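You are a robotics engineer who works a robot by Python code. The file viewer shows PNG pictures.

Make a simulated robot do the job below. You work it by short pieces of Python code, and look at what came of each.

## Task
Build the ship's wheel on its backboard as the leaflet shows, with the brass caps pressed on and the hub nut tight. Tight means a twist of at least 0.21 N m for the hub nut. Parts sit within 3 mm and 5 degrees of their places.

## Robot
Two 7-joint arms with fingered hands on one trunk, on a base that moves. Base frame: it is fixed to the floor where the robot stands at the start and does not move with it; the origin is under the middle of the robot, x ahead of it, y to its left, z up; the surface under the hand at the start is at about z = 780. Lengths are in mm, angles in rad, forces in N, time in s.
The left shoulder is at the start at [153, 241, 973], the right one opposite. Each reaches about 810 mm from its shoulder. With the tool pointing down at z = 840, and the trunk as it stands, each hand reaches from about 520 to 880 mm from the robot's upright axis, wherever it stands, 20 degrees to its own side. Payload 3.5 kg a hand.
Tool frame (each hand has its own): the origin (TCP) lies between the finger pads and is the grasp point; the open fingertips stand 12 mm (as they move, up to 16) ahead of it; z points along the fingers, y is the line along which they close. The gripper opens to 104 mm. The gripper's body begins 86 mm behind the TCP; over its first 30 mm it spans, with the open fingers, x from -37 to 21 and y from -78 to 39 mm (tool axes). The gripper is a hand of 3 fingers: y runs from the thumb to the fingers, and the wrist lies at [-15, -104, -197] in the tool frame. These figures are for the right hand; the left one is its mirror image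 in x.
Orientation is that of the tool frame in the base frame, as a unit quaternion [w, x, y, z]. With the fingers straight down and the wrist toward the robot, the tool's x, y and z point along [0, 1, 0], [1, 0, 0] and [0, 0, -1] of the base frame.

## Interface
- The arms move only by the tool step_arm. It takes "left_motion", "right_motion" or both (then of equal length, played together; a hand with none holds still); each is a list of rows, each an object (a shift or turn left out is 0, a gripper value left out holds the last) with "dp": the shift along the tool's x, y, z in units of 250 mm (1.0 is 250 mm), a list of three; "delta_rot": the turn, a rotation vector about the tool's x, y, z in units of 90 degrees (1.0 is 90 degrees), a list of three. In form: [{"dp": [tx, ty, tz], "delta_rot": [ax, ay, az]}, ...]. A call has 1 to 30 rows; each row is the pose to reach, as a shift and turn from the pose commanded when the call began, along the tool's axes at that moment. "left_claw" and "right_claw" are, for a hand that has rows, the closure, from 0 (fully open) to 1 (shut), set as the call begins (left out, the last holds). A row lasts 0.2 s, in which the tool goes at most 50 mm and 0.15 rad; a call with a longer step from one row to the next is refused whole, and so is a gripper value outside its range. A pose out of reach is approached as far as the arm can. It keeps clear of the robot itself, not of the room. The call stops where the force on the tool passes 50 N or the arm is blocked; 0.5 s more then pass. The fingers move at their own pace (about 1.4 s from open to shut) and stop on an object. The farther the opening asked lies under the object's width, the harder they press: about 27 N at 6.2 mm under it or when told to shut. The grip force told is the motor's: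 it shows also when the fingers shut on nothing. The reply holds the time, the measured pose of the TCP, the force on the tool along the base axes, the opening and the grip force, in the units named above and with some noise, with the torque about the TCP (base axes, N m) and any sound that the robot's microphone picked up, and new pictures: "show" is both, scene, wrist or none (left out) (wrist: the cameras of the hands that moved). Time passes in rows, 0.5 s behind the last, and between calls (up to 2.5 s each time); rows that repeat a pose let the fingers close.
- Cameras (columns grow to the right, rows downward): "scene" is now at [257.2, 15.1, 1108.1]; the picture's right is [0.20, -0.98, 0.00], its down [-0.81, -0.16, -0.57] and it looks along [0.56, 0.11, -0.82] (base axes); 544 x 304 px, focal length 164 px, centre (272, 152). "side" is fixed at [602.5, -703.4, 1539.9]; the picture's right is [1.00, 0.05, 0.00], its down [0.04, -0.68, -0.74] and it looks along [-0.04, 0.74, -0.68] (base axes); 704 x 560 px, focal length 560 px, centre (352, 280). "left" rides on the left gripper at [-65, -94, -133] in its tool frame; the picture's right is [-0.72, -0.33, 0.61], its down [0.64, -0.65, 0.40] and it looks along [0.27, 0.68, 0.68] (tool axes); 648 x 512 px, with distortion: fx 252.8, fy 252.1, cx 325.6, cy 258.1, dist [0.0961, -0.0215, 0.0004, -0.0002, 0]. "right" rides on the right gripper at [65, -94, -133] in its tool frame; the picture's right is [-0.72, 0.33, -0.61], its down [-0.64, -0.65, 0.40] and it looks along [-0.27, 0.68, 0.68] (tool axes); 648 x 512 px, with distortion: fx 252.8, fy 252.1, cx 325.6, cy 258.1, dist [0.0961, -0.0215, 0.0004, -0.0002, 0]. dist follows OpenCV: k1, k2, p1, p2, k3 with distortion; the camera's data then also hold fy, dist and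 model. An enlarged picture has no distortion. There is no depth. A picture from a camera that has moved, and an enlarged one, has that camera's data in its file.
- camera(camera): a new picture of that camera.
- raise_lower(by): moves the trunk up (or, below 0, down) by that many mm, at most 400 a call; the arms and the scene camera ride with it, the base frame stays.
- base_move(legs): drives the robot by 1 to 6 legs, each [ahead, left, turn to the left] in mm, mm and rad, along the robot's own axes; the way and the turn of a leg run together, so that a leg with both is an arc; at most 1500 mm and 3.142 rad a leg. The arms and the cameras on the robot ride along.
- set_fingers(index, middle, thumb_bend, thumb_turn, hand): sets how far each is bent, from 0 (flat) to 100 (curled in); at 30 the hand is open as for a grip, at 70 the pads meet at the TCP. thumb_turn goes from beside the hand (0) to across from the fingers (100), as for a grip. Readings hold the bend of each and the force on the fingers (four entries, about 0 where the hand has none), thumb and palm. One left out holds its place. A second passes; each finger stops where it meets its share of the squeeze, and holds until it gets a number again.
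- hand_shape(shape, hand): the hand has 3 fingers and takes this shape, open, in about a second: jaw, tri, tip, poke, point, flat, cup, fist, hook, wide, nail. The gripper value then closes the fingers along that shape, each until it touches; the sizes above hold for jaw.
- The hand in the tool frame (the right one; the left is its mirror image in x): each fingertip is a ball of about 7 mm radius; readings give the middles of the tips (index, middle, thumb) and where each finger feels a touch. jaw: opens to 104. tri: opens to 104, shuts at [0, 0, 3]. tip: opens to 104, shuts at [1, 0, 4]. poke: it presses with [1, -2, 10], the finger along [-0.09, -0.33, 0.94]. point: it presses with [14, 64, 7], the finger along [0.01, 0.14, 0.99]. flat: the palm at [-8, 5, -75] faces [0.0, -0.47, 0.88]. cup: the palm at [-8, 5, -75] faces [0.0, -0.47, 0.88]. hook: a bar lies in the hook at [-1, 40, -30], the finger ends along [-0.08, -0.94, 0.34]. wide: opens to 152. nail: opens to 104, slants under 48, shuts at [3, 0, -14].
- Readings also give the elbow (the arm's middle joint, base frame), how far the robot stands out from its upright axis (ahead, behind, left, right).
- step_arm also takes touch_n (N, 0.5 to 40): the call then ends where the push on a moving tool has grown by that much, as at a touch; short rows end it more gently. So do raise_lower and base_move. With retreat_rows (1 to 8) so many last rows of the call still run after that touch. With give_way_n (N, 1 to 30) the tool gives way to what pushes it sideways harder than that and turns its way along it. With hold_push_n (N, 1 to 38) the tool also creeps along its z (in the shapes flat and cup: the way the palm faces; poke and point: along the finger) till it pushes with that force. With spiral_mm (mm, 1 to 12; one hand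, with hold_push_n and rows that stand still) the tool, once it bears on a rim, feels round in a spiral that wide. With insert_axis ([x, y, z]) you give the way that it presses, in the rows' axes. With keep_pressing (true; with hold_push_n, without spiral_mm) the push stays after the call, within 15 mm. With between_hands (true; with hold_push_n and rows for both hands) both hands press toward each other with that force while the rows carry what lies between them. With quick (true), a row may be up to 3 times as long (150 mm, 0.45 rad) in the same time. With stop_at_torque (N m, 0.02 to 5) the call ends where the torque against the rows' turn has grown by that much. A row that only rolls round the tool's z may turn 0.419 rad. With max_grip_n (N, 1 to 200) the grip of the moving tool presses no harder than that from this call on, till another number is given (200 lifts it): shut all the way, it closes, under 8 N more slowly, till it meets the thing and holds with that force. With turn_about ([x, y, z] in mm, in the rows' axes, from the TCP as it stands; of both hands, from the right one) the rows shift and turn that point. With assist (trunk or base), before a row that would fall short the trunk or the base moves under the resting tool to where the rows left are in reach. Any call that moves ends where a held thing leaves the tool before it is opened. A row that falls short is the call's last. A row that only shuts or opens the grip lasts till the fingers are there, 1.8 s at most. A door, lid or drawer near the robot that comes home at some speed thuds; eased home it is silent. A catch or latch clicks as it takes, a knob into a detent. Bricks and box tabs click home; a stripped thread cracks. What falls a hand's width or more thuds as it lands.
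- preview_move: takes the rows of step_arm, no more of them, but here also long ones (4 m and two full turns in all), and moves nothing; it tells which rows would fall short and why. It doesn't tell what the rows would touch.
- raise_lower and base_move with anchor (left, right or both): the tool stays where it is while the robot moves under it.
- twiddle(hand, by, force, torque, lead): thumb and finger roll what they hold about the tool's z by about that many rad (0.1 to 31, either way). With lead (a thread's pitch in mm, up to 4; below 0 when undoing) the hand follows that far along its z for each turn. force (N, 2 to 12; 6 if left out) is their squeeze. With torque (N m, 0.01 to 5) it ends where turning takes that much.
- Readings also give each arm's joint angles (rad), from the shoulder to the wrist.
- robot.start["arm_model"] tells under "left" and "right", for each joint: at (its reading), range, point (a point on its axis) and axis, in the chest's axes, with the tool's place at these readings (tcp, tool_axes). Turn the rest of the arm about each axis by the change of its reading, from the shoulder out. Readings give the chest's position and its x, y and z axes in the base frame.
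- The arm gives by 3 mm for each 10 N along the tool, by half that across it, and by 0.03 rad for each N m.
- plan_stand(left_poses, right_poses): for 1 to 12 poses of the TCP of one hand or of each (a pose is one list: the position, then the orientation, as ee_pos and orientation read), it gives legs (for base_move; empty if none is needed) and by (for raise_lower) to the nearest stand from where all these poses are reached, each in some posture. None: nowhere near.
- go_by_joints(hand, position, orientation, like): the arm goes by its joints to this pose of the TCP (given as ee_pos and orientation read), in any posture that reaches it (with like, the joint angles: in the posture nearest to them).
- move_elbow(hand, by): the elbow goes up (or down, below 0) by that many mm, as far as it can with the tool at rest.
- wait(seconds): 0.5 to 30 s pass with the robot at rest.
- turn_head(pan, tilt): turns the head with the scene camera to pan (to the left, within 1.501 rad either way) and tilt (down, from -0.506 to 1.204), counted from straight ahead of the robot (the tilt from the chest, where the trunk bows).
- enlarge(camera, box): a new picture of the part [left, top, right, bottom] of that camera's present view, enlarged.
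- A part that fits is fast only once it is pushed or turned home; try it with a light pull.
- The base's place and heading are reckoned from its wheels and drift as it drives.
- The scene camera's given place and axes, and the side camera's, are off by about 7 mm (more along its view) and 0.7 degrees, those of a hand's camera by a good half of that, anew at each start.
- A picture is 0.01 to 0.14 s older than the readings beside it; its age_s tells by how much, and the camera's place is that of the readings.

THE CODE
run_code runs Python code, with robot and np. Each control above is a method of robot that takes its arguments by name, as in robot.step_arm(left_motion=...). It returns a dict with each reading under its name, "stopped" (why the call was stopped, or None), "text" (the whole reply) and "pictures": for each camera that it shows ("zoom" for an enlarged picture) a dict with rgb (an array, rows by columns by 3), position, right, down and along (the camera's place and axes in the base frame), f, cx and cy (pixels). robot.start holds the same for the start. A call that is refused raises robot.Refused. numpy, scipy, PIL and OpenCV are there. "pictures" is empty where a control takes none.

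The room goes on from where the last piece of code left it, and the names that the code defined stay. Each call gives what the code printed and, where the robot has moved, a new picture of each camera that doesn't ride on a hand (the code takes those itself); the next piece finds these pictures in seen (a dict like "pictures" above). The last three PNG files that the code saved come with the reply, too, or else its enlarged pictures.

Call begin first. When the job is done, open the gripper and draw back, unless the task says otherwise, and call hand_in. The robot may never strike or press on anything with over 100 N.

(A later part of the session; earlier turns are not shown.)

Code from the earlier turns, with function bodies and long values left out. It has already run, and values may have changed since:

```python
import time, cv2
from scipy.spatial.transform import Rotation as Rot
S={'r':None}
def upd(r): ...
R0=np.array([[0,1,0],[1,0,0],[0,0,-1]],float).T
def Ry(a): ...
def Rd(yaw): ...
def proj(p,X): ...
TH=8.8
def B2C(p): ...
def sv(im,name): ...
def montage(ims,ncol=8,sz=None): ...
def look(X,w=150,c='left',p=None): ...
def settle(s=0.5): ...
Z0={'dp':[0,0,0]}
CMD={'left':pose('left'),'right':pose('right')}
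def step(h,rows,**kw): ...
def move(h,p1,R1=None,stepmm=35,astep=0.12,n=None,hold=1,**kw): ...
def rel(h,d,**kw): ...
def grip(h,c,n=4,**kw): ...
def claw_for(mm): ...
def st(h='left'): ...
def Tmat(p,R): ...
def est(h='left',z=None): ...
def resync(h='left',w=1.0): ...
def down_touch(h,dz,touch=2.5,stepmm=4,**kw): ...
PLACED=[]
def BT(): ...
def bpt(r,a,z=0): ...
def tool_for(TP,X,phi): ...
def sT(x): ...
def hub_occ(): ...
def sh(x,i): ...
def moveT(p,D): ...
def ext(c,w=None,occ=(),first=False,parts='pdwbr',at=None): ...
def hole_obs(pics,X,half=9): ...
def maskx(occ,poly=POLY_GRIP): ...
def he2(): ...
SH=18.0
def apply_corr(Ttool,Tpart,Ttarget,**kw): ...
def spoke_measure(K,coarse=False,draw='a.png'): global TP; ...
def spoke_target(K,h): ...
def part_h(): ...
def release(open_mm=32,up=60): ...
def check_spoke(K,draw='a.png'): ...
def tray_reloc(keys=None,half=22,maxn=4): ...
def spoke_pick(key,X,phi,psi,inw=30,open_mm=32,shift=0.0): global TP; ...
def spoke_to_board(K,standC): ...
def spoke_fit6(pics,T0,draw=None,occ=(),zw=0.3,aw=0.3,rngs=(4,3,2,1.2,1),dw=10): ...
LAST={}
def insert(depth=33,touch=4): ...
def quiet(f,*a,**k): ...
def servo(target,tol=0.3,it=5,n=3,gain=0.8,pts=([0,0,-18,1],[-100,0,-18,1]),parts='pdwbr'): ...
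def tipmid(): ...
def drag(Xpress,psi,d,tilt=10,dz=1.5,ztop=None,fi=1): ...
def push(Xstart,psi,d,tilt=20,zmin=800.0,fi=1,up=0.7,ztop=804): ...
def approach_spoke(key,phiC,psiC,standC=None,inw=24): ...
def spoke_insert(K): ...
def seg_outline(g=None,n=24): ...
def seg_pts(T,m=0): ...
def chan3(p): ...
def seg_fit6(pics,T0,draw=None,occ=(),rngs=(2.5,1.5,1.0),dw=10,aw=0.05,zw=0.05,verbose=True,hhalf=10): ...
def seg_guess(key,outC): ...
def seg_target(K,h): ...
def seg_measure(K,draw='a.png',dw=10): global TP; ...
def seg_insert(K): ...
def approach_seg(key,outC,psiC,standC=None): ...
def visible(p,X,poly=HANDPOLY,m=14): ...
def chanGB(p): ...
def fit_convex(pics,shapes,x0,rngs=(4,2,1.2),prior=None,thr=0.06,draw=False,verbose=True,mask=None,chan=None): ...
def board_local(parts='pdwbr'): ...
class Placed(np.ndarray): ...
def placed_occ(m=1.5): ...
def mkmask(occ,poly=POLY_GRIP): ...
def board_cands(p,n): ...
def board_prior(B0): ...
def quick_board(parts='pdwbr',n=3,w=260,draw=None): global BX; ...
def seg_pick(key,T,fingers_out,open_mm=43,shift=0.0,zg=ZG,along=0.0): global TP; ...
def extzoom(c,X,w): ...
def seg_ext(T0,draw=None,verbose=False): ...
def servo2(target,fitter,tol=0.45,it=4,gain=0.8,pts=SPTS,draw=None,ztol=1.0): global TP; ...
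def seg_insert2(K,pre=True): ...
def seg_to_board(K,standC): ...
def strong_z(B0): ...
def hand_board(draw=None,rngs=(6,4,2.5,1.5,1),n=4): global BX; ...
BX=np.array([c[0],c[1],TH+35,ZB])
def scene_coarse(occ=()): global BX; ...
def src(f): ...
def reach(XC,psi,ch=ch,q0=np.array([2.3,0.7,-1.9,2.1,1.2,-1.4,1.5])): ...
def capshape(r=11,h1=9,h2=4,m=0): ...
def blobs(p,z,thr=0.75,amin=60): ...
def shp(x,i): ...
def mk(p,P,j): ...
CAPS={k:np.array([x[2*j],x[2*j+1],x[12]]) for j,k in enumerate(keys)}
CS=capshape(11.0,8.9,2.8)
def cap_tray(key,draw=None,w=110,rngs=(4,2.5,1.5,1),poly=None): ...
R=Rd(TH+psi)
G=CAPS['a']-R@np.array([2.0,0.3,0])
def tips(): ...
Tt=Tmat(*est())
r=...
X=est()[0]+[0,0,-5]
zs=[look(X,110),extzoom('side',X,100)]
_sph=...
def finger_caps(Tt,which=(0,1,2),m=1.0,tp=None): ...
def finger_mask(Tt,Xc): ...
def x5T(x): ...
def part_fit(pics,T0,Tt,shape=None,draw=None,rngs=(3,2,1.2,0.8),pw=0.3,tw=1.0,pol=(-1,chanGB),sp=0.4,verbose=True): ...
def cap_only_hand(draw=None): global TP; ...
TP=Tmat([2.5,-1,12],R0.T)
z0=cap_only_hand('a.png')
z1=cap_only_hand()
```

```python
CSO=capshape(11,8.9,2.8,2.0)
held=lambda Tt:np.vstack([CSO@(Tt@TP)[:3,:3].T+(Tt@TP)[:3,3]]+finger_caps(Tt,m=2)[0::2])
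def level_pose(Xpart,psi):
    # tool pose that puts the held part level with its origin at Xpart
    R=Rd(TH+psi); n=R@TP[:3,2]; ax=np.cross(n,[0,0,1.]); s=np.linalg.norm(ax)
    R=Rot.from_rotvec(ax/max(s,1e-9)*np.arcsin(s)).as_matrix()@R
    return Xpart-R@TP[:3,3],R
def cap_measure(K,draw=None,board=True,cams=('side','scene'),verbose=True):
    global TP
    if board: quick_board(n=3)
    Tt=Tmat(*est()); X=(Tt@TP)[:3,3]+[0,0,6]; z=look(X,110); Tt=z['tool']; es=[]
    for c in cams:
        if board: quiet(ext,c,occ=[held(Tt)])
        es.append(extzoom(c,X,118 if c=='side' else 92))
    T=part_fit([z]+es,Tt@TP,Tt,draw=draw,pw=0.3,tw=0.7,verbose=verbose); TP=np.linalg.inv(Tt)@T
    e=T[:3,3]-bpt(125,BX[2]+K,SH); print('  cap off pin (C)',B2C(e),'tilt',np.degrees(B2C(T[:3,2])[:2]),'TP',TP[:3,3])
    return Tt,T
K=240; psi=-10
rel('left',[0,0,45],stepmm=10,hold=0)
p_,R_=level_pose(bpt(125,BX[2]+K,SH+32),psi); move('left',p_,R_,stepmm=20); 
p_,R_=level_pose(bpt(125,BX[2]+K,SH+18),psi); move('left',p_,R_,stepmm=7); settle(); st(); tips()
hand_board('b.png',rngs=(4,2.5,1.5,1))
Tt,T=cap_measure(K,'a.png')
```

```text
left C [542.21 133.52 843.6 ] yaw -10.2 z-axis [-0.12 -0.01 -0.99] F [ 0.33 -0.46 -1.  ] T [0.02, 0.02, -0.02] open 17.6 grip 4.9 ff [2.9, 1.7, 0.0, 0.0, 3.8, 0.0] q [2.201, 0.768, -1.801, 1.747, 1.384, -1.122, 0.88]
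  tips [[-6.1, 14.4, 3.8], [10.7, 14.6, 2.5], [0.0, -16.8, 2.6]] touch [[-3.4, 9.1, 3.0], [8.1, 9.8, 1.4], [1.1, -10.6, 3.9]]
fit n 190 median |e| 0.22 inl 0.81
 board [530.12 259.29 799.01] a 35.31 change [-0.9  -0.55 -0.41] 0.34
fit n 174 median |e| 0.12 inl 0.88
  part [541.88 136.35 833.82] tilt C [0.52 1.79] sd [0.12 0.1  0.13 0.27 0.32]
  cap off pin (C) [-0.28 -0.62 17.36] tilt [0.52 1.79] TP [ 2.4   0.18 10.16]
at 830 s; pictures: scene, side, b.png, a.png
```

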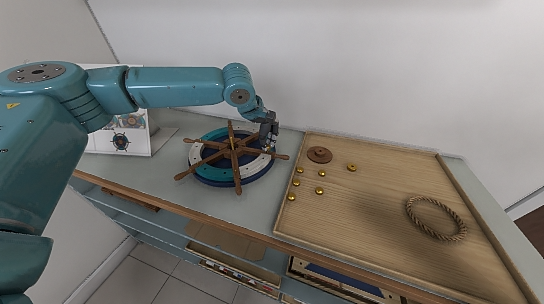

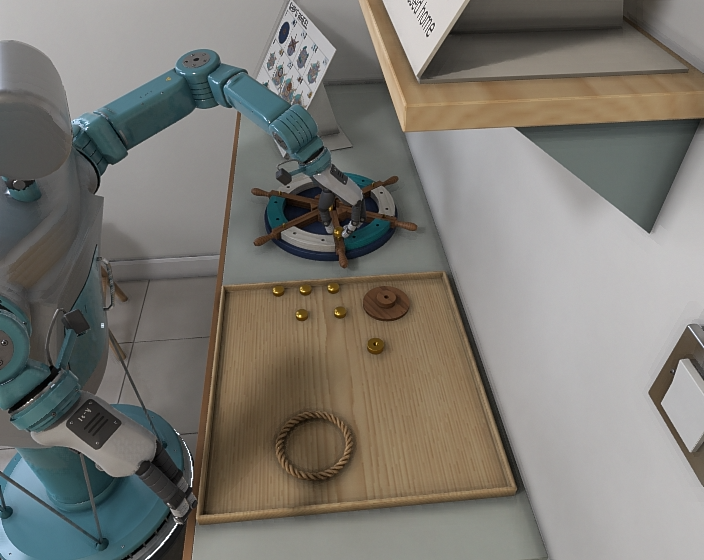

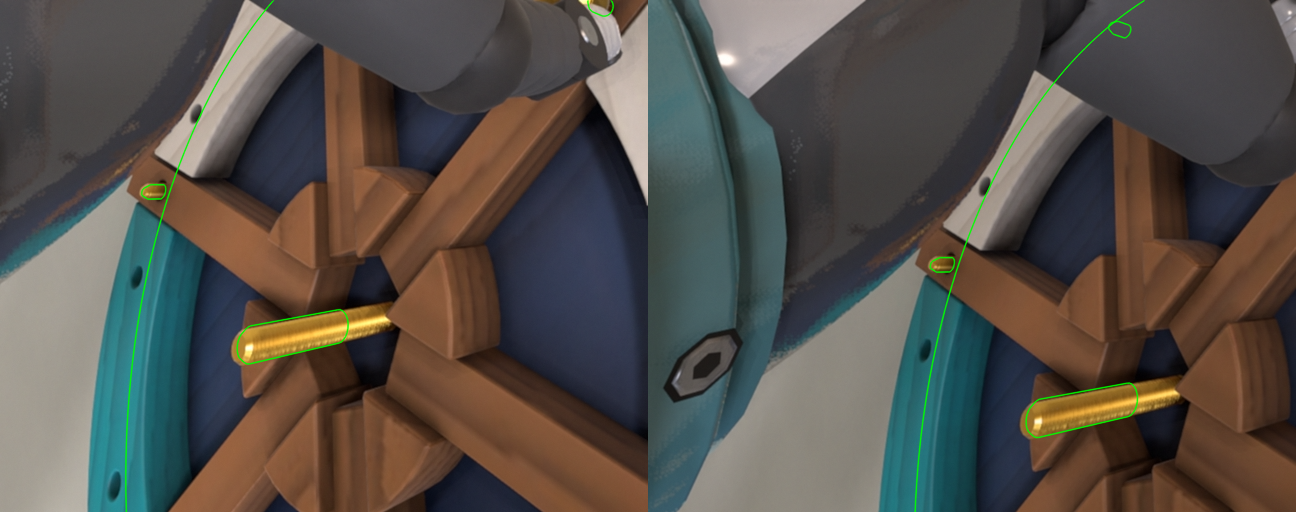

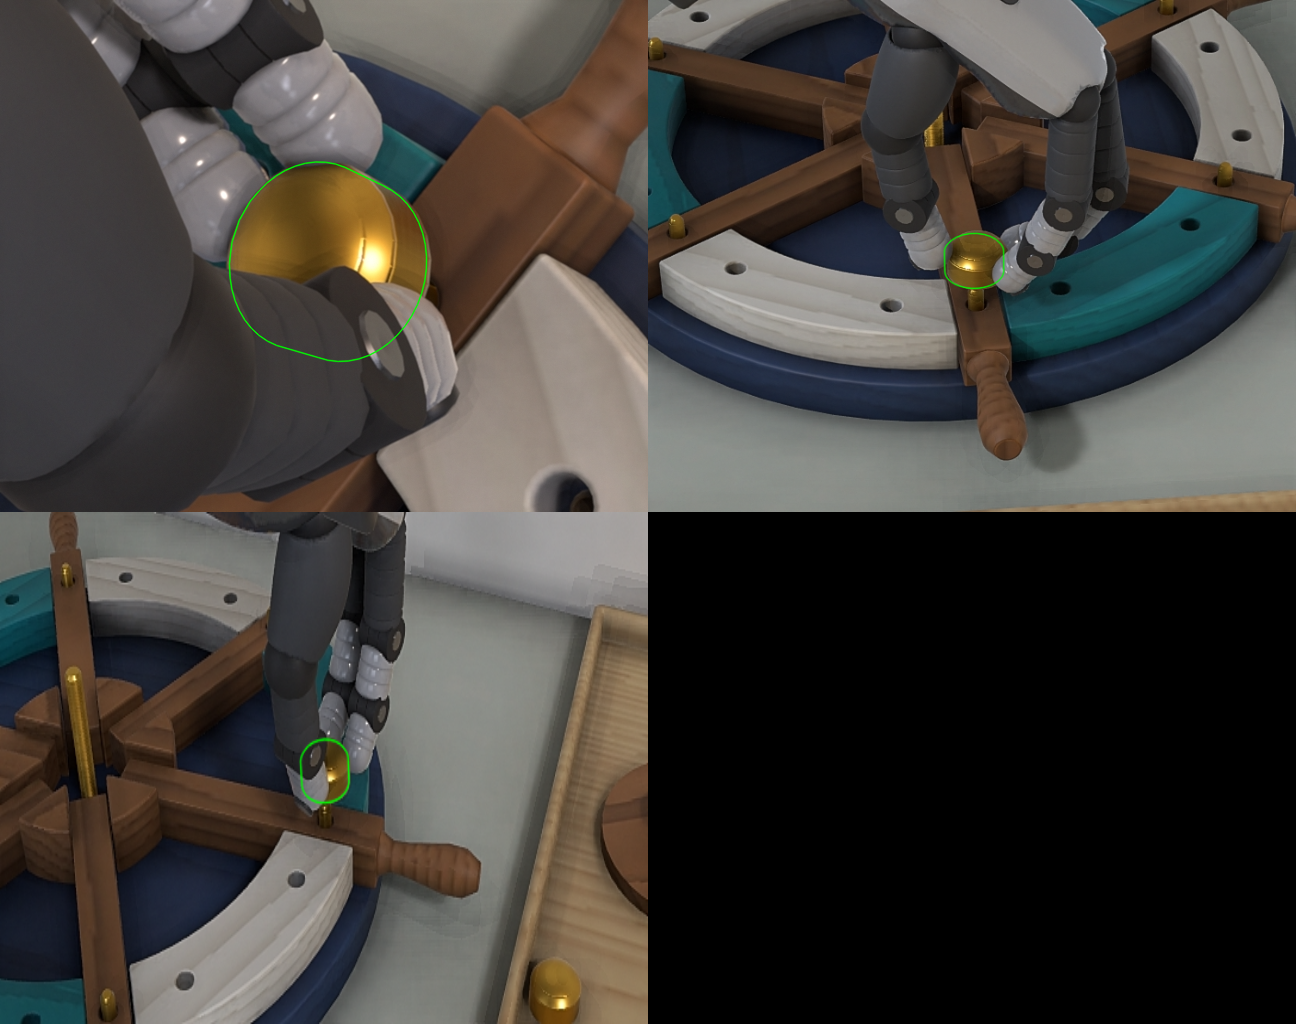

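```python
def part_fit2(pics,T0,Tt,shape=None,draw=None,rngs=(3,2,1.2,0.8),pw=0.3,tw=0.7,ow=0.7,pol=(-1,chanGB),sp=0.4):
    # like part_fit, the hand camera gets an offset of its own
    shape=CS if shape is None else shape
    n=T0[:3,2]; x0=np.r_[T0[:3,3],-n[1]*20,n[0]*20,0,0,0]
    def shp(x,i):
        T=x5T(x); return [(shape@T[:3,:3].T+T[:3,3]+(0 if pics[i].get('ext') else x[5:]),pol,sp)]
    x,ims=fit_convex(pics,shp,x0,rngs=rngs,mask=finger_mask(Tt,T0[:3,3]+[0,0,6]),draw=bool(draw),verbose=False,prior=lambda y:np.r_[(y-x0)[:3]*pw,(y-x0)[3:5]*tw,y[5:]*ow])
    if draw: sv(montage(ims,2),draw)
    LAST['sd']=np.sqrt(np.diag(LAST['cov']))*0.3; LAST['off']=x[5:]
    return x5T(x)
def cap_measure(K,draw=None,cams=('side','scene')):
    global TP
    Tt=Tmat(*est()); X=(Tt@TP)[:3,3]+[0,0,6]; z=look(X,110); Tt=z['tool']; es=[]
    for c in cams:
        quiet(ext,c,occ=[held(Tt)]); es.append(extzoom(c,X,118 if c=='side' else 92))
    T=part_fit2([z]+es,Tt@TP,Tt,draw=draw); TP=np.linalg.inv(Tt)@T
    e=T[:3,3]-bpt(125,BX[2]+K,SH); print('  cap off pin',B2C(e),'tilt',np.degrees(B2C(T[:3,2])[:2]),'sd',LAST['sd'][:3],'hoff',B2C(LAST['off']))
    return Tt,T,e
def cap_servo(K,h,tol=0.4,it=4,draw=None,cams=('side','scene'),tilt=True):
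    for i in range(it+1):
        Tt,T,e=cap_measure(K,draw,cams); e=e-[0,0,h]; n=T[:3,2]; ta=np.degrees(np.hypot(n[0],n[1]))
        if np.hypot(*e[:2])<tol and abs(e[2])<0.9 and (ta<2.5 or not tilt): return True
        if i==it: return False
        D=Rot.from_rotvec(np.cross(n,[0,0,1.])*(0.7 if tilt and ta>1.5 else 0)).as_matrix()
        apply_corr(Tt,T,Tmat(T[:3,3]-e*[0.85,0.85,0.9],D@T[:3,:3]),hold=1); settle()
print(cap_servo(K,10.0,draw='a.png')); st()
```

```text
cap off pin [ 1.73  0.67 16.37] tilt [-2.68  1.3 ] sd [0.12 0.15 0.14] hoff [-1.28 -1.14  0.04]
  cap off pin [-0.19 -0.5  10.6 ] tilt [-0.12  2.11] sd [0.1  0.17 0.14] hoff [-1.11 -1.62 -0.01]
  cap off pin [-0.41  0.17 10.65] tilt [0.54 1.74] sd [0.1  0.16 0.14] hoff [-0.85 -0.63  0.01]
  cap off pin [ 0.1  -0.49  9.7 ] tilt [0.21 0.69] sd [0.1  0.15 0.14] hoff [-0.57 -0.93  0.04]
  cap off pin [ 0.09 -0.2   9.53] tilt [0.24 0.82] sd [0.1  0.15 0.14] hoff [-0.49 -1.18  0.04]
True
left C [541.47 132.02 838.4 ] yaw -9.7 z-axis [-0.15  0.05 -0.99] F [-0.24 -1.58  0.  ] T [0.05, 0.01, 0.0] open 17.2 grip 5.1 ff [2.9, 1.6, 0.0, 0.0, 3.9, 0.1] q [2.201, 0.717, -1.815, 1.714, 1.388, -1.175, 0.873]
at 834 s; pictures: scene, side, a.png
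```

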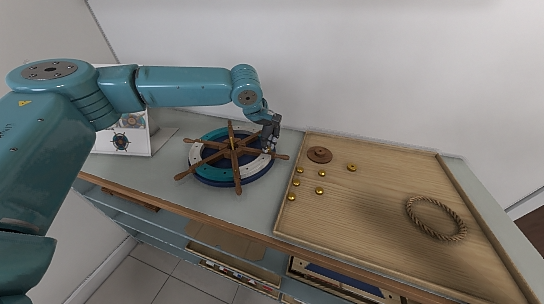

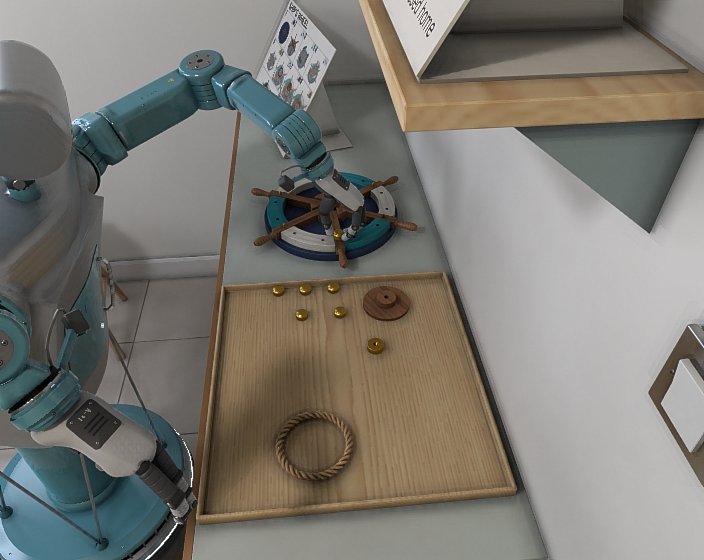

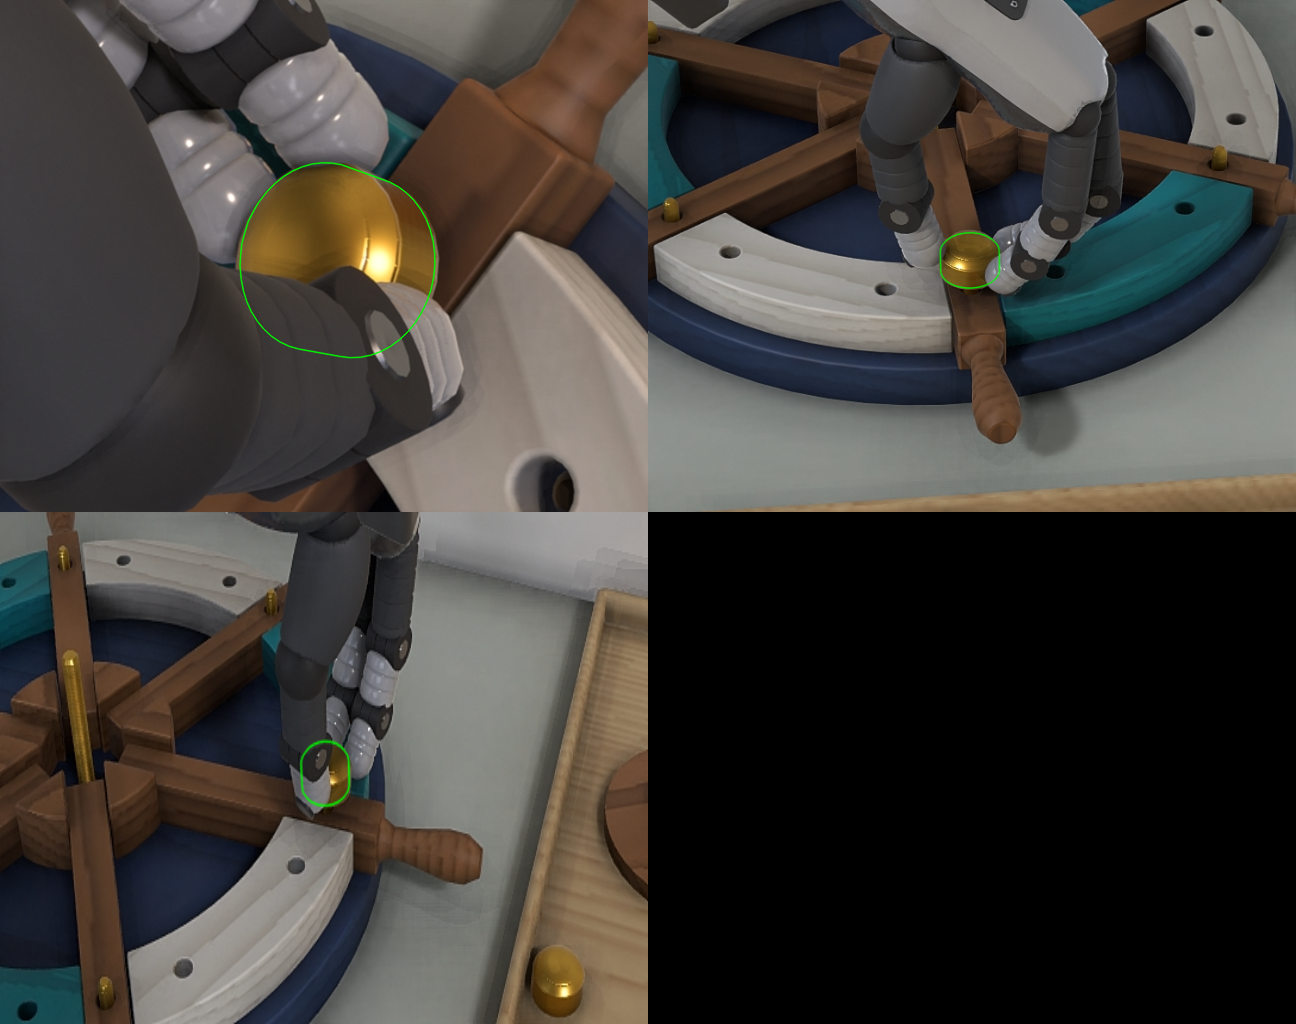

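```python
def Fz(): return S['r']['left_wrist_force']
settle(); print(B2C(Fz()))
for i in range(5):
    r=rel('left',[0,0,-1.5],hold=1); settle(); Tt,T,e=cap_measure(K,'a.png'); print('   F',B2C(Fz()),S['r']['left_finger forces'],S['r'].get('left_touch'))
    if Fz()[2]>1.8: break
```

```text
[-0.37 -0.45  0.1 ]
  cap off pin [-0.35  0.71  8.34] tilt [0.25 0.74] sd [0.1  0.16 0.14] hoff [-0.48 -0.95  0.05]
   F [-0.31 -0.05 -1.  ] [2.9, 1.6, 0.0, 0.1, 3.9, 0.0] [[-4.0, 9.1, 2.4], [8.3, 10.3, 2.9], [0.7, -11.0, 3.9]]
  cap off pin [-0.33  0.72  7.2 ] tilt [0.27 0.71] sd [0.1  0.14 0.12] hoff [-0.48 -1.74  0.01]
   F [ 0.46  1.04 -0.6 ] [2.9, 1.6, 0.1, 0.1, 3.7, 0.0] [[-4.3, 9.3, 2.8], [7.6, 10.2, 2.6], [0.5, -11.3, 4.6]]
  cap off pin [0.56 0.61 2.79] tilt [-15.2    3.14] sd [0.13 0.15 0.14] hoff [1.18 1.25 0.  ]
   F [ 0.65 -1.01  1.1 ] [1.6, 1.4, 0.1, 0.1, 2.2, 0.0] [[-3.6, 7.8, 4.7], [7.0, 8.5, 6.2], [-0.7, -10.5, 6.6]]
  cap off pin [0.68 0.9  2.46] tilt [-15.51   3.35] sd [0.12 0.18 0.15] hoff [0.71 1.02 0.03]
   F [-0.09 -0.59  3.7 ] [1.4, 2.0, 0.0, 0.1, 4.8, 0.1] [[-4.0, 7.3, 4.5], [6.5, 9.0, 6.8], [0.6, -10.2, 6.5]]
at 839 s; pictures: scene, side, a.png
```

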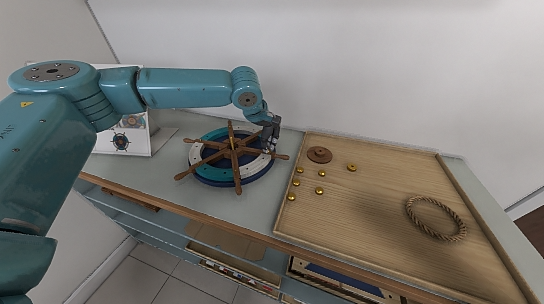

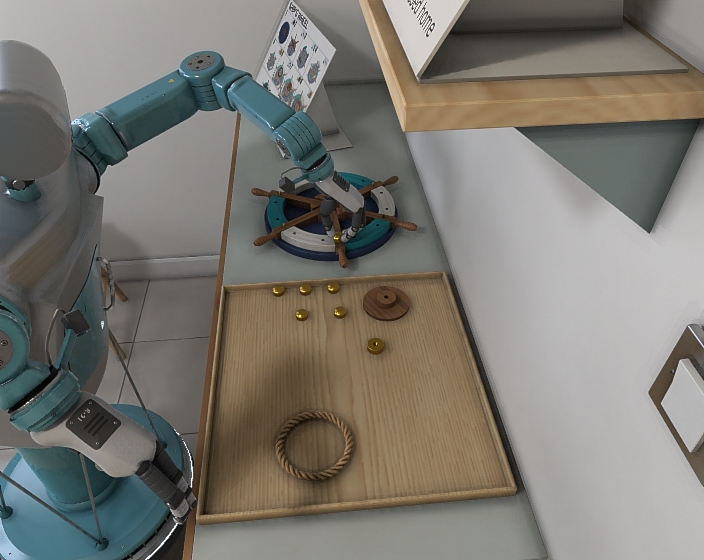

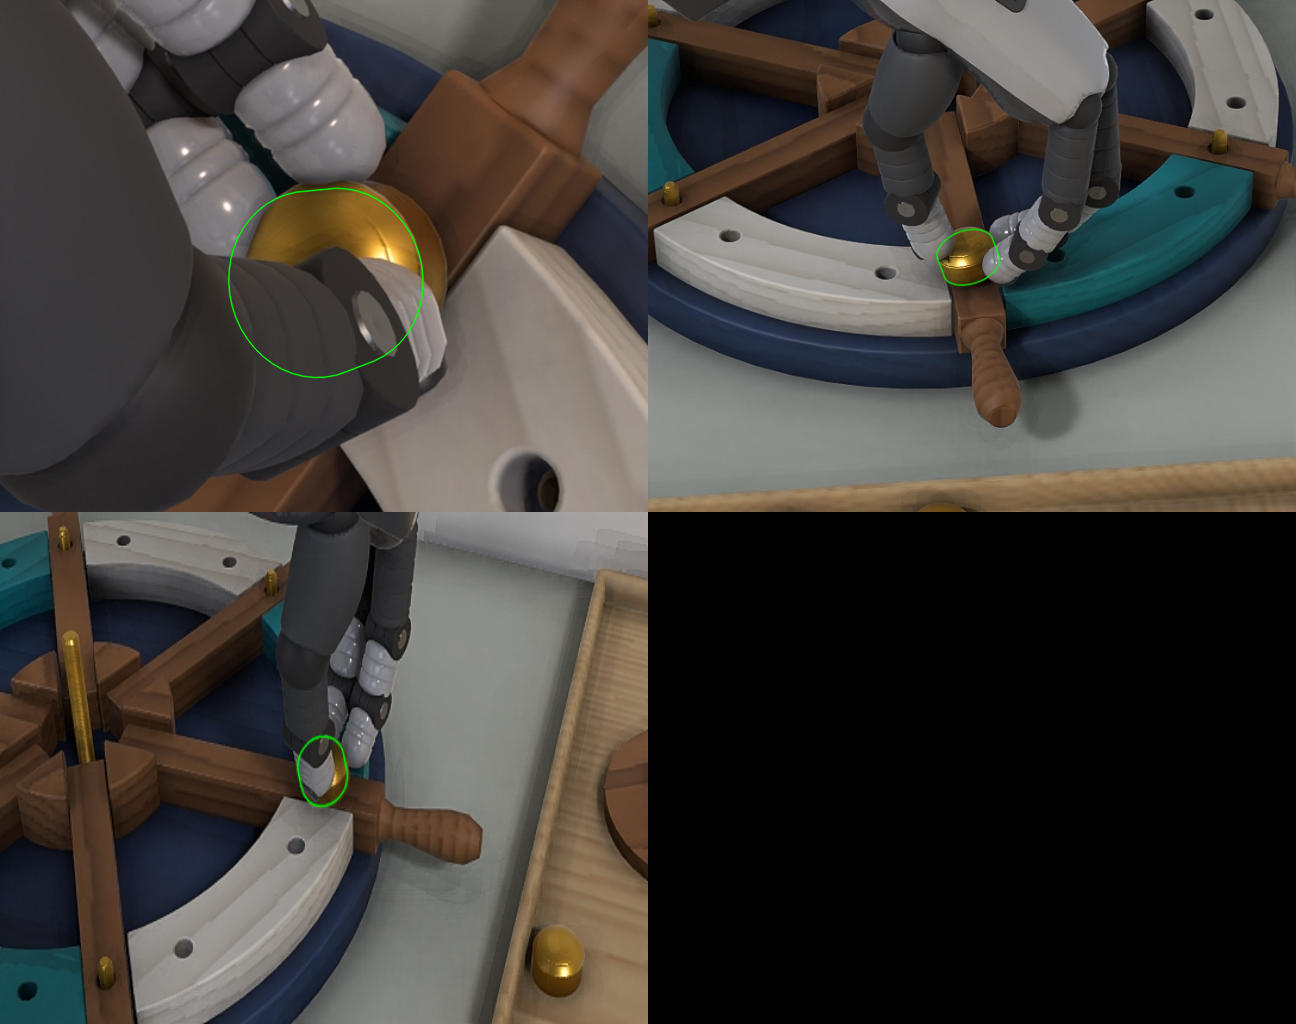

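```python
rel('left',[0,0,0.8],hold=0); grip('left',claw_for(34),n=5); rel('left',[0,0,15],stepmm=5,hold=0); rel('left',[0,0,20]); settle(); st()
held=None
def cap_state(K,draw='a.png',cams=('side','scene'),h0=1.0):
    X=bpt(125,BX[2]+K,SH+h0); z=look(X+[0,0,6],110); Tt=z['tool']; es=[]
    for c in cams:
        quiet(ext,c,occ=[CSO+X]); es.append(extzoom(c,X+[0,0,6],118 if c=='side' else 92))
    T=part_fit2([z]+es,Tmat(X,np.eye(3)),Tt,draw=draw,rngs=(4,3,2,1.2,0.8),tw=0.3,pw=0.1)
    e=T[:3,3]-bpt(125,BX[2]+K,SH); print('  cap',K,'off seat',B2C(e),'tilt',np.degrees(B2C(T[:3,2])[:2]),'sd',LAST['sd'][:5],'hoff',B2C(LAST['off']))
    return T,e
T,e=cap_state(K)
```

```text
left C [540.71 132.34 866.8 ] yaw -9.7 z-axis [-0.15  0.05 -0.99] F [-0.3   0.05 -0.5 ] T [0.01, 0.0, -0.01] open 33.3 grip 0.1 ff [0.0, 0.0, 0.1, 0.0, 0.0, 0.0] q [2.239, 0.714, -1.772, 1.693, 1.438, -1.234, 0.836]
  cap 240 off seat [-0.26  0.07  0.57] tilt [0.37 2.2 ] sd [0.09 0.14 0.11 0.21 0.28] hoff [-1.91 -1.86  3.07]
at 844 s; pictures: scene, side, a.png
```

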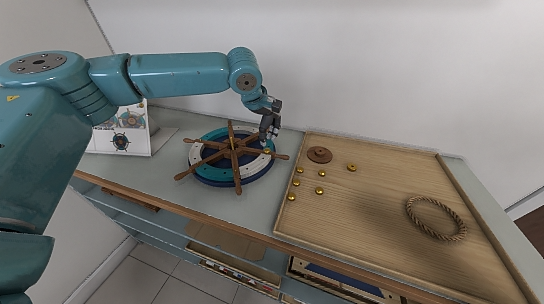

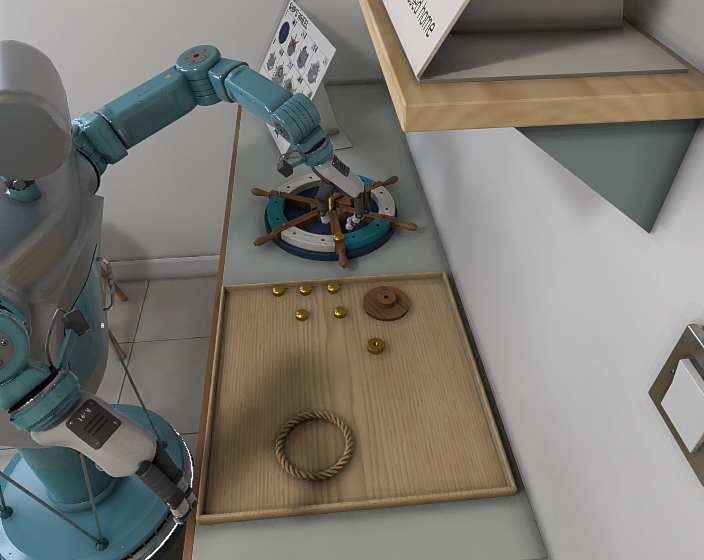

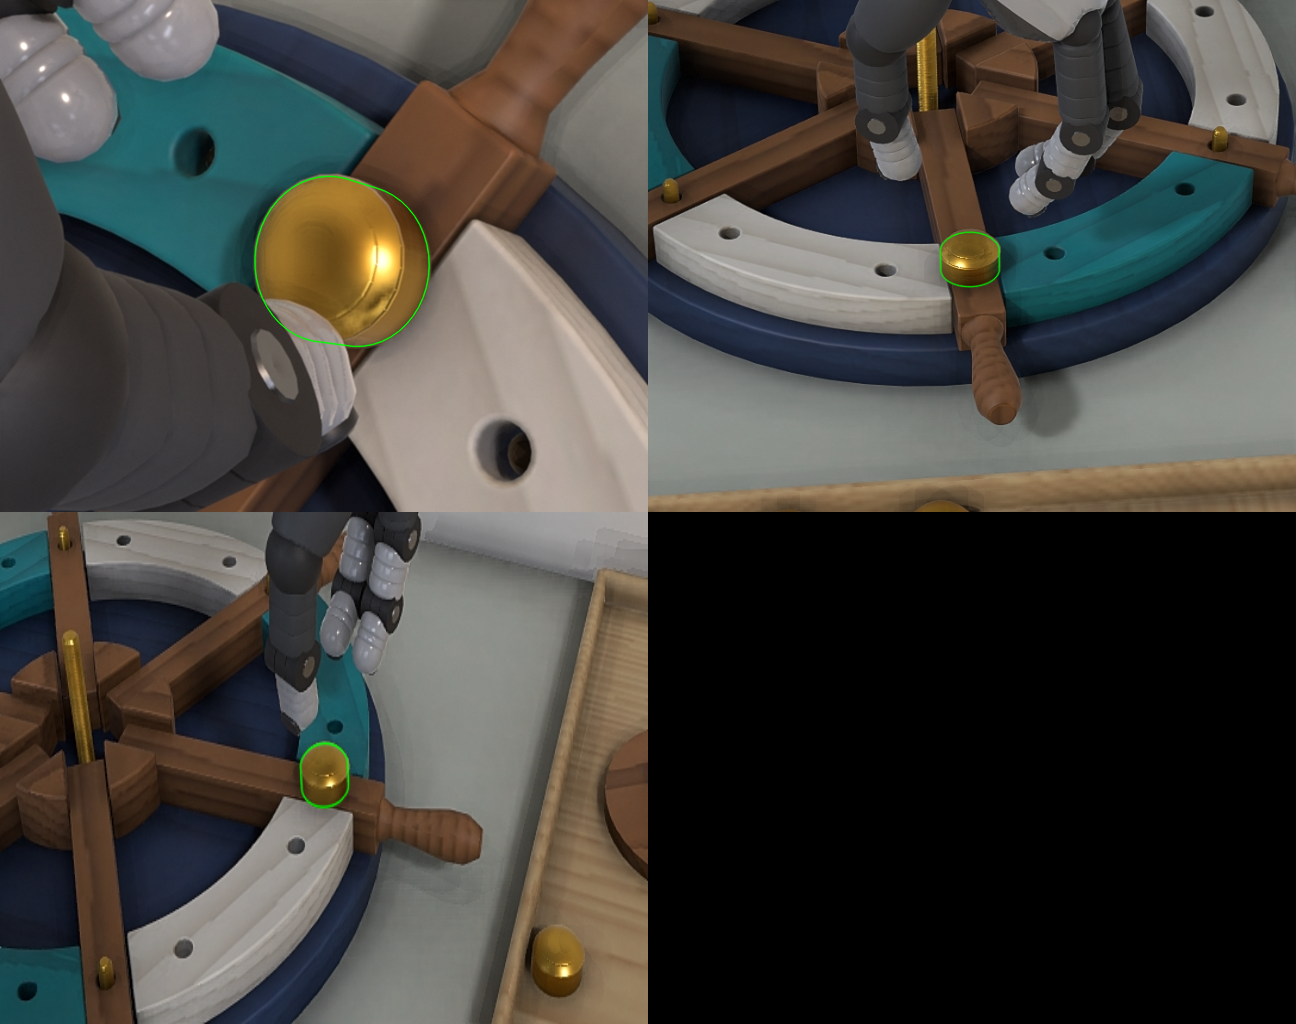

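```python
upd(robot.hand_shape(shape='poke',hand='left')); tips()
def pokeR(psi):
    f=np.array([0.09,-0.33,0.94]); f/=np.linalg.norm(f); R=Rd(TH+psi); d=R@f; ax=np.cross(d,[0,0,-1.]); s=np.linalg.norm(ax)
    return Rot.from_rotvec(ax/s*np.arcsin(s)).as_matrix()@R
Rp=pokeR(-10); tip=np.mean([np.array(settle()['left_fingertips'][0]) for i in range(3)],0); print(tip); POKE=tip
Xc=T[:3,3]+[0,0,11.7]
move('left',Xc+[0,0,7+12]-Rp@POKE,Rp,stepmm=10,hold=2); settle(); st(); print([k for k in S['r']])
X=Xc+[0,0,6]
zs=[look(X,110),extzoom('side',X,100),extzoom('scene',X,92)]
ims=[]
for z in zs:
    im=z['rgb'].copy()
    for P,c in ((est()[0]+est()[1]@POKE,(255,0,0)),(Xc,(0,255,0)),(Xc+[0,0,19],(0,255,255))):
        u,v=proj(z,P)[0]; cv2.drawMarker(im,(int(u),int(v)),c,0,11,1)
    ims.append(cv2.resize(im,(648,512)))
sv(montage(ims,2),'a.png')
```

```text
tips [[-2.1, 4.1, 3.4], [8.5, -4.2, -45.0], [-10.8, 0.6, -36.7]] touch None
[-1.5 -0.1  2.8]
left C [541.22 139.54 851.2 ] yaw -9.0 z-axis [ 0.31 -0.14 -0.94] F [ 0.62  0.11 -0.4 ] T [0.05, -0.02, 0.01] open 0.0 grip 0.1 ff [0.0, 0.0, 0.0, 0.0, 0.1, 0.0] q [2.079, 1.018, -1.784, 2.122, 0.71, -0.916, 1.314]
['stopped', 'text', 'time_s', 'left_ee_pos', 'left_orientation', 'left_wrist_force', 'left_mean force', 'left_torque', 'left_opening', 'left_gripper_force', 'left_shape', 'left_bend', 'left_finger forces', 'left_fingertips', 'left_joint angles', 'left_elbow', 'right_ee_pos', 'right_orientation', 'right_wrist_force', 'right_mean force', 'right_torque', 'right_opening', 'right_gripper_force', 'right_shape', 'right_bend', 'right_finger forces', 'right_fingertips', 'right_joint angles', 'right_elbow', 'trunk travel left (down, up)', 'robot x, y, heading', 'stands out', 'chest position', 'chest axes', 'head pan, tilt', 'pictures']
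at 849 s; pictures: scene, side, a.png
```

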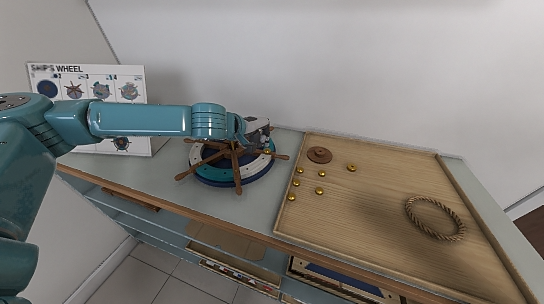

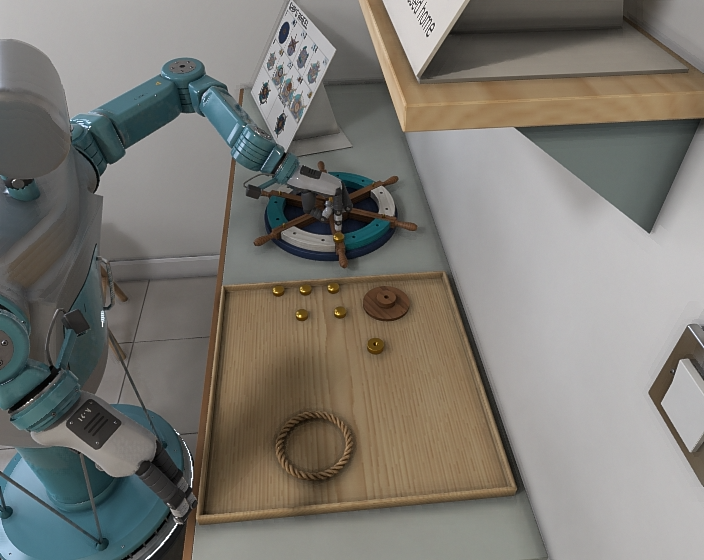

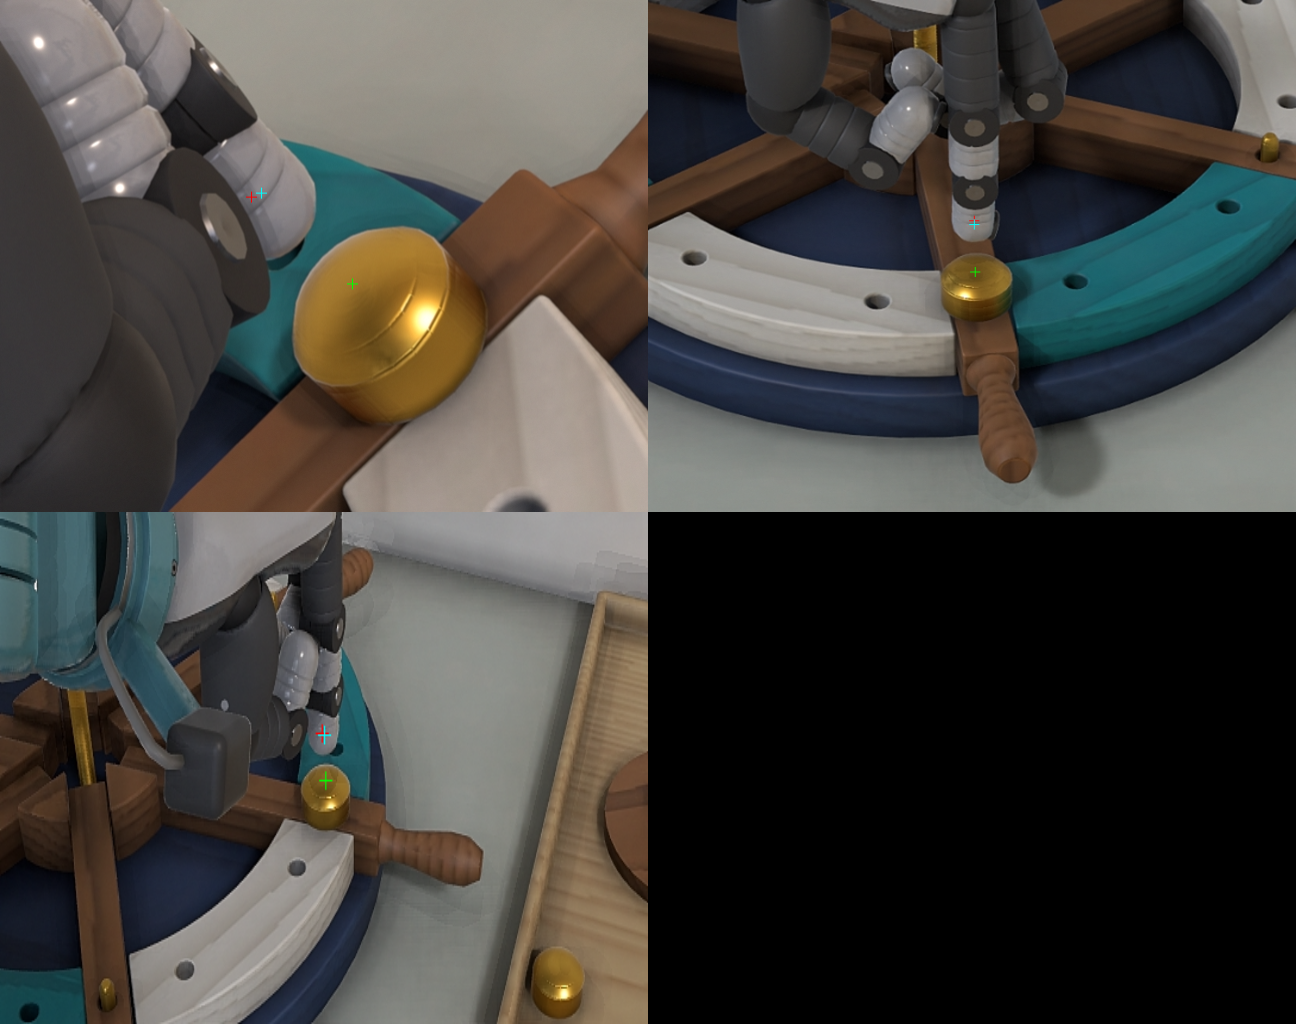

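```python
ref=extzoom('side',Xc,60); ref2=extzoom('scene',Xc,50)
def snd(r):
    t=[l for l in r['text'].split('\n') if any(w in l.lower() for w in('sound','click','thud','crack','hear'))]
    if t: print('  SOUND',t)
r=down_touch('left',16,touch=2,stepmm=2); snd(r); st(); tips()
for f in (5,10,15,20,25):
    r=step('left',[Z0]*8,hold_push_n=f); snd(r); print(f,'tip',B2C(est()[0]+est()[1]@np.array(r['left_fingertips'][0])),'F',B2C(r['left_mean force']),r['left_finger forces'],r.get('left_touch'))
rel('left',[0,0,20],stepmm=5); settle()
a=extzoom('side',Xc,60); b=extzoom('scene',Xc,50)
sv(montage([cv2.resize(z['rgb'],(648,512)) for z in (ref,a,ref2,b)],2),'a.png')
```

```text
STOPPED: stopped in row 8 (left hand): the force on the tool changed by as much as was asked; the commanded pose now lies on the row's line, as far along as the tool got
left C [541.08 141.28 838.3 ] yaw -9.0 z-axis [ 0.31 -0.14 -0.94] F [0.05 1.   0.8 ] T [0.03, 0.0, 0.02] open 0.0 grip 0.0 ff [0.7, 0.0, 0.0, 0.1, 0.1, 0.0] q [2.044, 1.018, -1.784, 2.119, 0.667, -0.908, 1.333]
  tips [[-1.5, -0.1, 2.8], [8.8, -4.4, -47.4], [-6.1, -3.4, -40.9]] touch [[-1.3, -1.4, 8.8], None, None]
5 tip [543.83 138.58 835.54] F [-0.37  0.59  4.44] [4.0, 0.0, 0.0, 0.0, 0.0, 0.1] [[-2.2, 2.2, 10.3], None, None]
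  SOUND ['heard: snap']
10 tip [544.75 138.27 835.68] F [1.57 0.61 9.08] [10.1, 0.0, 0.1, 0.1, 0.0, 0.1] [[-1.7, 0.3, 10.0], None, None]
15 tip [542.1  137.1  835.32] F [ 6.75  0.3  14.05] [16.3, 0.0, 0.0, 0.0, 0.0, 0.0] [[-2.9, 0.2, 9.4], None, None]
20 tip [541.92 136.48 835.39] F [ 6.18  0.3  19.13] [20.4, 0.2, 0.0, 0.0, 0.1, 0.1] [[-2.7, -1.5, 8.8], None, None]
25 tip [542.9  134.91 835.61] F [ 6.36  1.62 24.07] [24.4, 0.0, 0.0, 0.0, 0.0, 0.1] [[-2.3, 0.7, 9.1], None, None]
OFF by [ -3.92   1.6  -15.15] 1.7 deg
.913, 1.204]
right_elbow: [137.9, -582.1, 1004.1]
left joints allow a turn about the tool's z of: [0.524, -2.094]
trunk travel left (down, up): [-105.0, 649.0]
robot x, y, heading: [-75.0, -67.5, 0.158]
stands out: [663.0, 240.0, 548.0, 609.0]
chest position: [41.3, -48.0, 1011.2]
chest axes: [[0.9309, 0.1482, -0.3338], [-0.1572, 0.9876, 0.0], [0.3297, 0.0525, 0.9426]]
head pan, tilt: [0.353, 0.7]
at 863 s; pictures: scene, side, a.png
```

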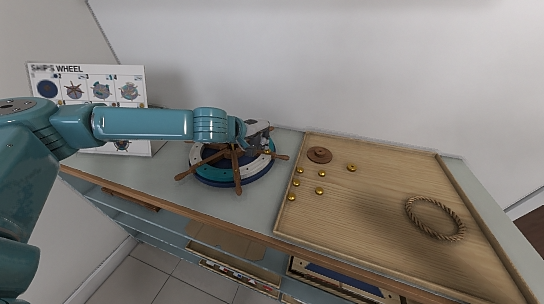

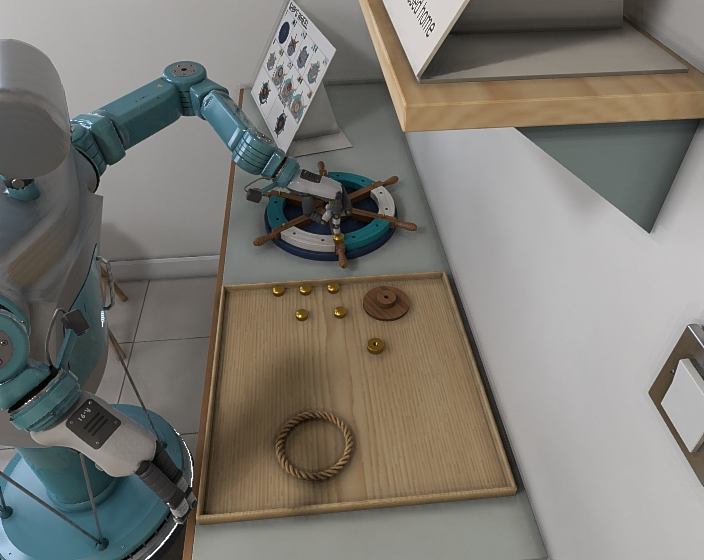

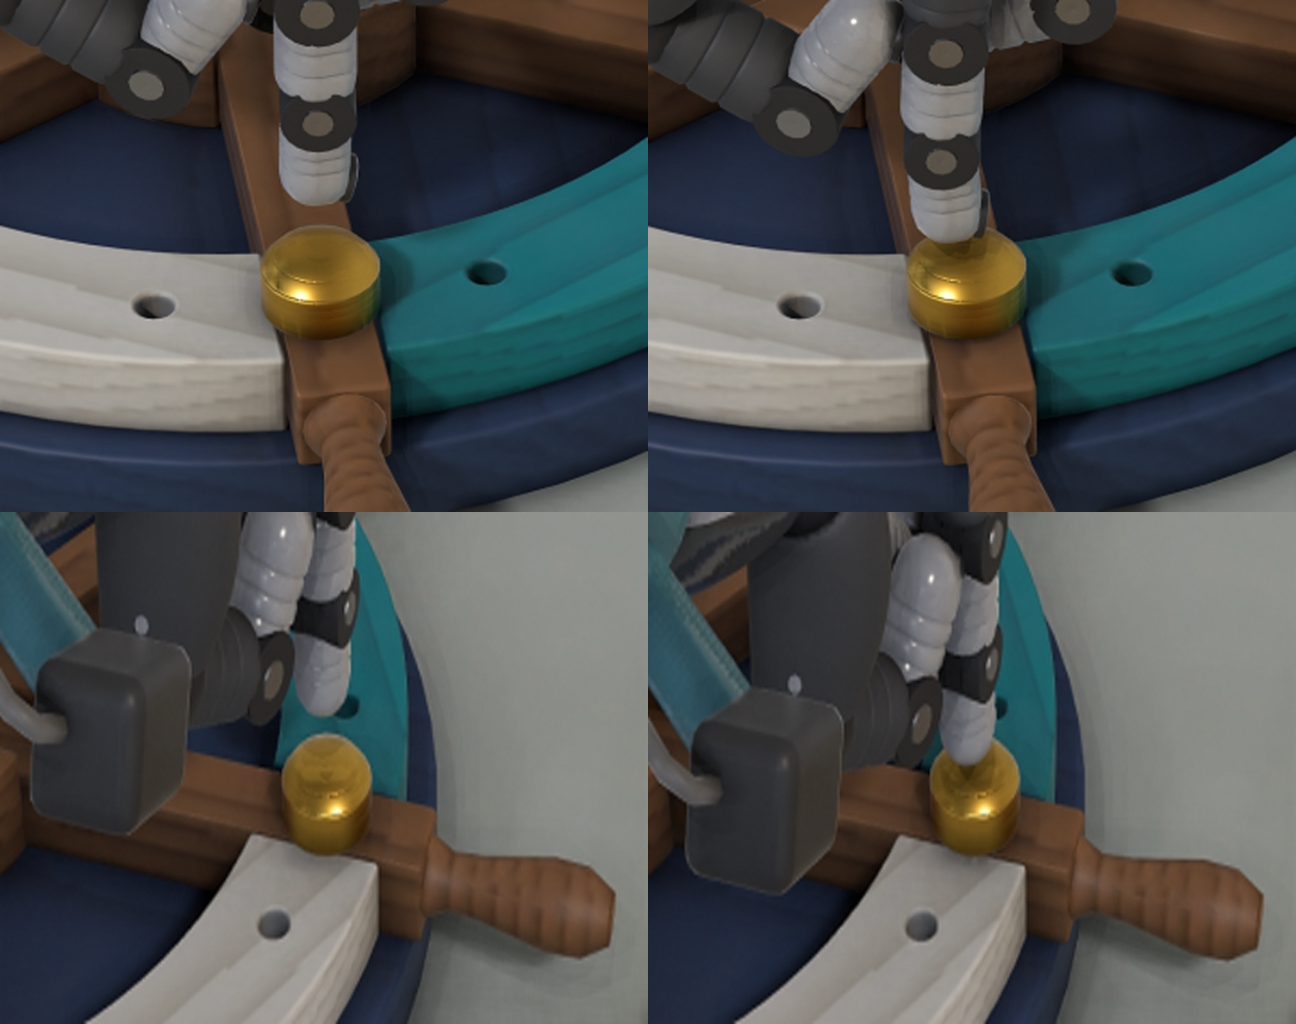

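```python
PLACED.append(('cap',240)); CAPS.pop('a')
def cap_pick(key,psi=-10,open_mm=33,dx=2.0,dy=0.3,draw='a.png'):
    global TP,held
    R=Rd(TH+psi); held=None
    p=CMD['left'][0]
    if p[2]<868: move('left',[p[0],p[1],872],stepmm=12,hold=0)
    G=CAPS[key]-R@np.array([dx,dy,0]); G[2]=872; move('left',G,R,hold=0)
    if S['r']['left_shape']!='jaw': upd(robot.hand_shape(shape='jaw',hand='left'))
    grip('left',claw_for(open_mm),n=6)
    G[2]=835; move('left',G,R,hold=2); settle(); cap_tray(key)
    G=CAPS[key]-R@np.array([dx,dy,0]); G[2]=813; move('left',G,R,stepmm=11,hold=2); settle(); resync('left',0.3)
    move('left',[G[0],G[1],808],R,hold=1)
    r=down_touch('left',7,touch=2,stepmm=2.4)
    if r['stopped']: print('touched early'); st(); tips(); return False
    return cap_close(key,draw)
def cap_close(key,draw='a.png'):
    global TP,held
    r=step('left',[Z0]*6,hold_push_n=4.5); st(); tips()
    if est()[0][2]>799.3: print('too high'); rel('left',[0,0,6]); return False
    r=step('left',[Z0]*8,hold_push_n=4.5,left_claw=1.0,max_grip_n=7); st(); tips()
    CMD['left']=(CMD['left'][0]-[0,0,1.4],CMD['left'][1])
    r=rel('left',[0,0,7],stepmm=2,hold=1); settle()
    if r['stopped'] or S['r']['left_opening']<12: print('lost'); st(); return False
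    r=rel('left',[0,0,9],stepmm=3,hold=1); settle(1.0); st(); tips(); resync('left',0.5)
    if r['stopped'] or S['r']['left_opening']<12: print('lost'); return False
    TP=Tmat([2.3,-0.5,10.5],R0.T@Ry(0)); cap_only_hand(draw)
    held=lambda Tt:np.vstack([CSO@(Tt@TP)[:3,:3].T+(Tt@TP)[:3,3]]+finger_caps(Tt,m=2)[0::2])
    return True
rel('left',[0,0,25]); print(cap_pick('b'))
```

```text
fit n 72 median |e| 0.07 inl 0.97
 cap b [462.   -50.08 787.2 ] change [-0.99 -0.26  0.  ]
left C [462.02 -52.4  797.9 ] yaw -10.3 z-axis [ 0. -0. -1.] F [-0.14  0.43  4.5 ] T [0.02, 0.08, -0.01] open 33.9 grip 0.0 ff [0.9, 0.3, 0.0, 0.1, 3.4, 0.1] q [2.066, 0.321, -1.765, 1.955, 0.997, -1.335, 1.573]
  tips [[-5.8, 23.1, 4.0], [11.3, 24.6, 3.5], [-0.4, -24.2, 3.0]] touch [[-9.9, 24.1, 12.1], None, [-3.0, -28.0, 12.3]]
left C [461.21 -51.77 797.9 ] yaw -10.3 z-axis [ 0.  0. -1.] F [-1.76  0.37  4.1 ] T [-0.04, 0.1, -0.02] open 11.1 grip 7.0 ff [3.5, 4.2, 0.0, 0.0, 11.1, 0.0] q [2.068, 0.319, -1.761, 1.955, 1.0, -1.337, 1.571]
  tips [[-6.1, 12.5, 2.8], [10.8, 10.5, 4.8], [-0.4, -19.3, 3.4]] touch [[-3.8, 8.0, 3.6], [8.7, 7.2, 4.5], [-0.5, -16.6, 7.2]]
lost
left C [461.73 -51.65 804.1 ] yaw -10.1 z-axis [ 0.  0. -1.] F [0.49 0.53 0.  ] T [0.0, -0.03, 0.01] open 11.8 grip 6.9 ff [4.0, 4.9, 0.0, 0.0, 8.2, 0.0] q [2.079, 0.321, -1.752, 1.957, 1.011, -1.346, 1.566]
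False
at 879 s; pictures: scene, side, 2376_zoom.png
```

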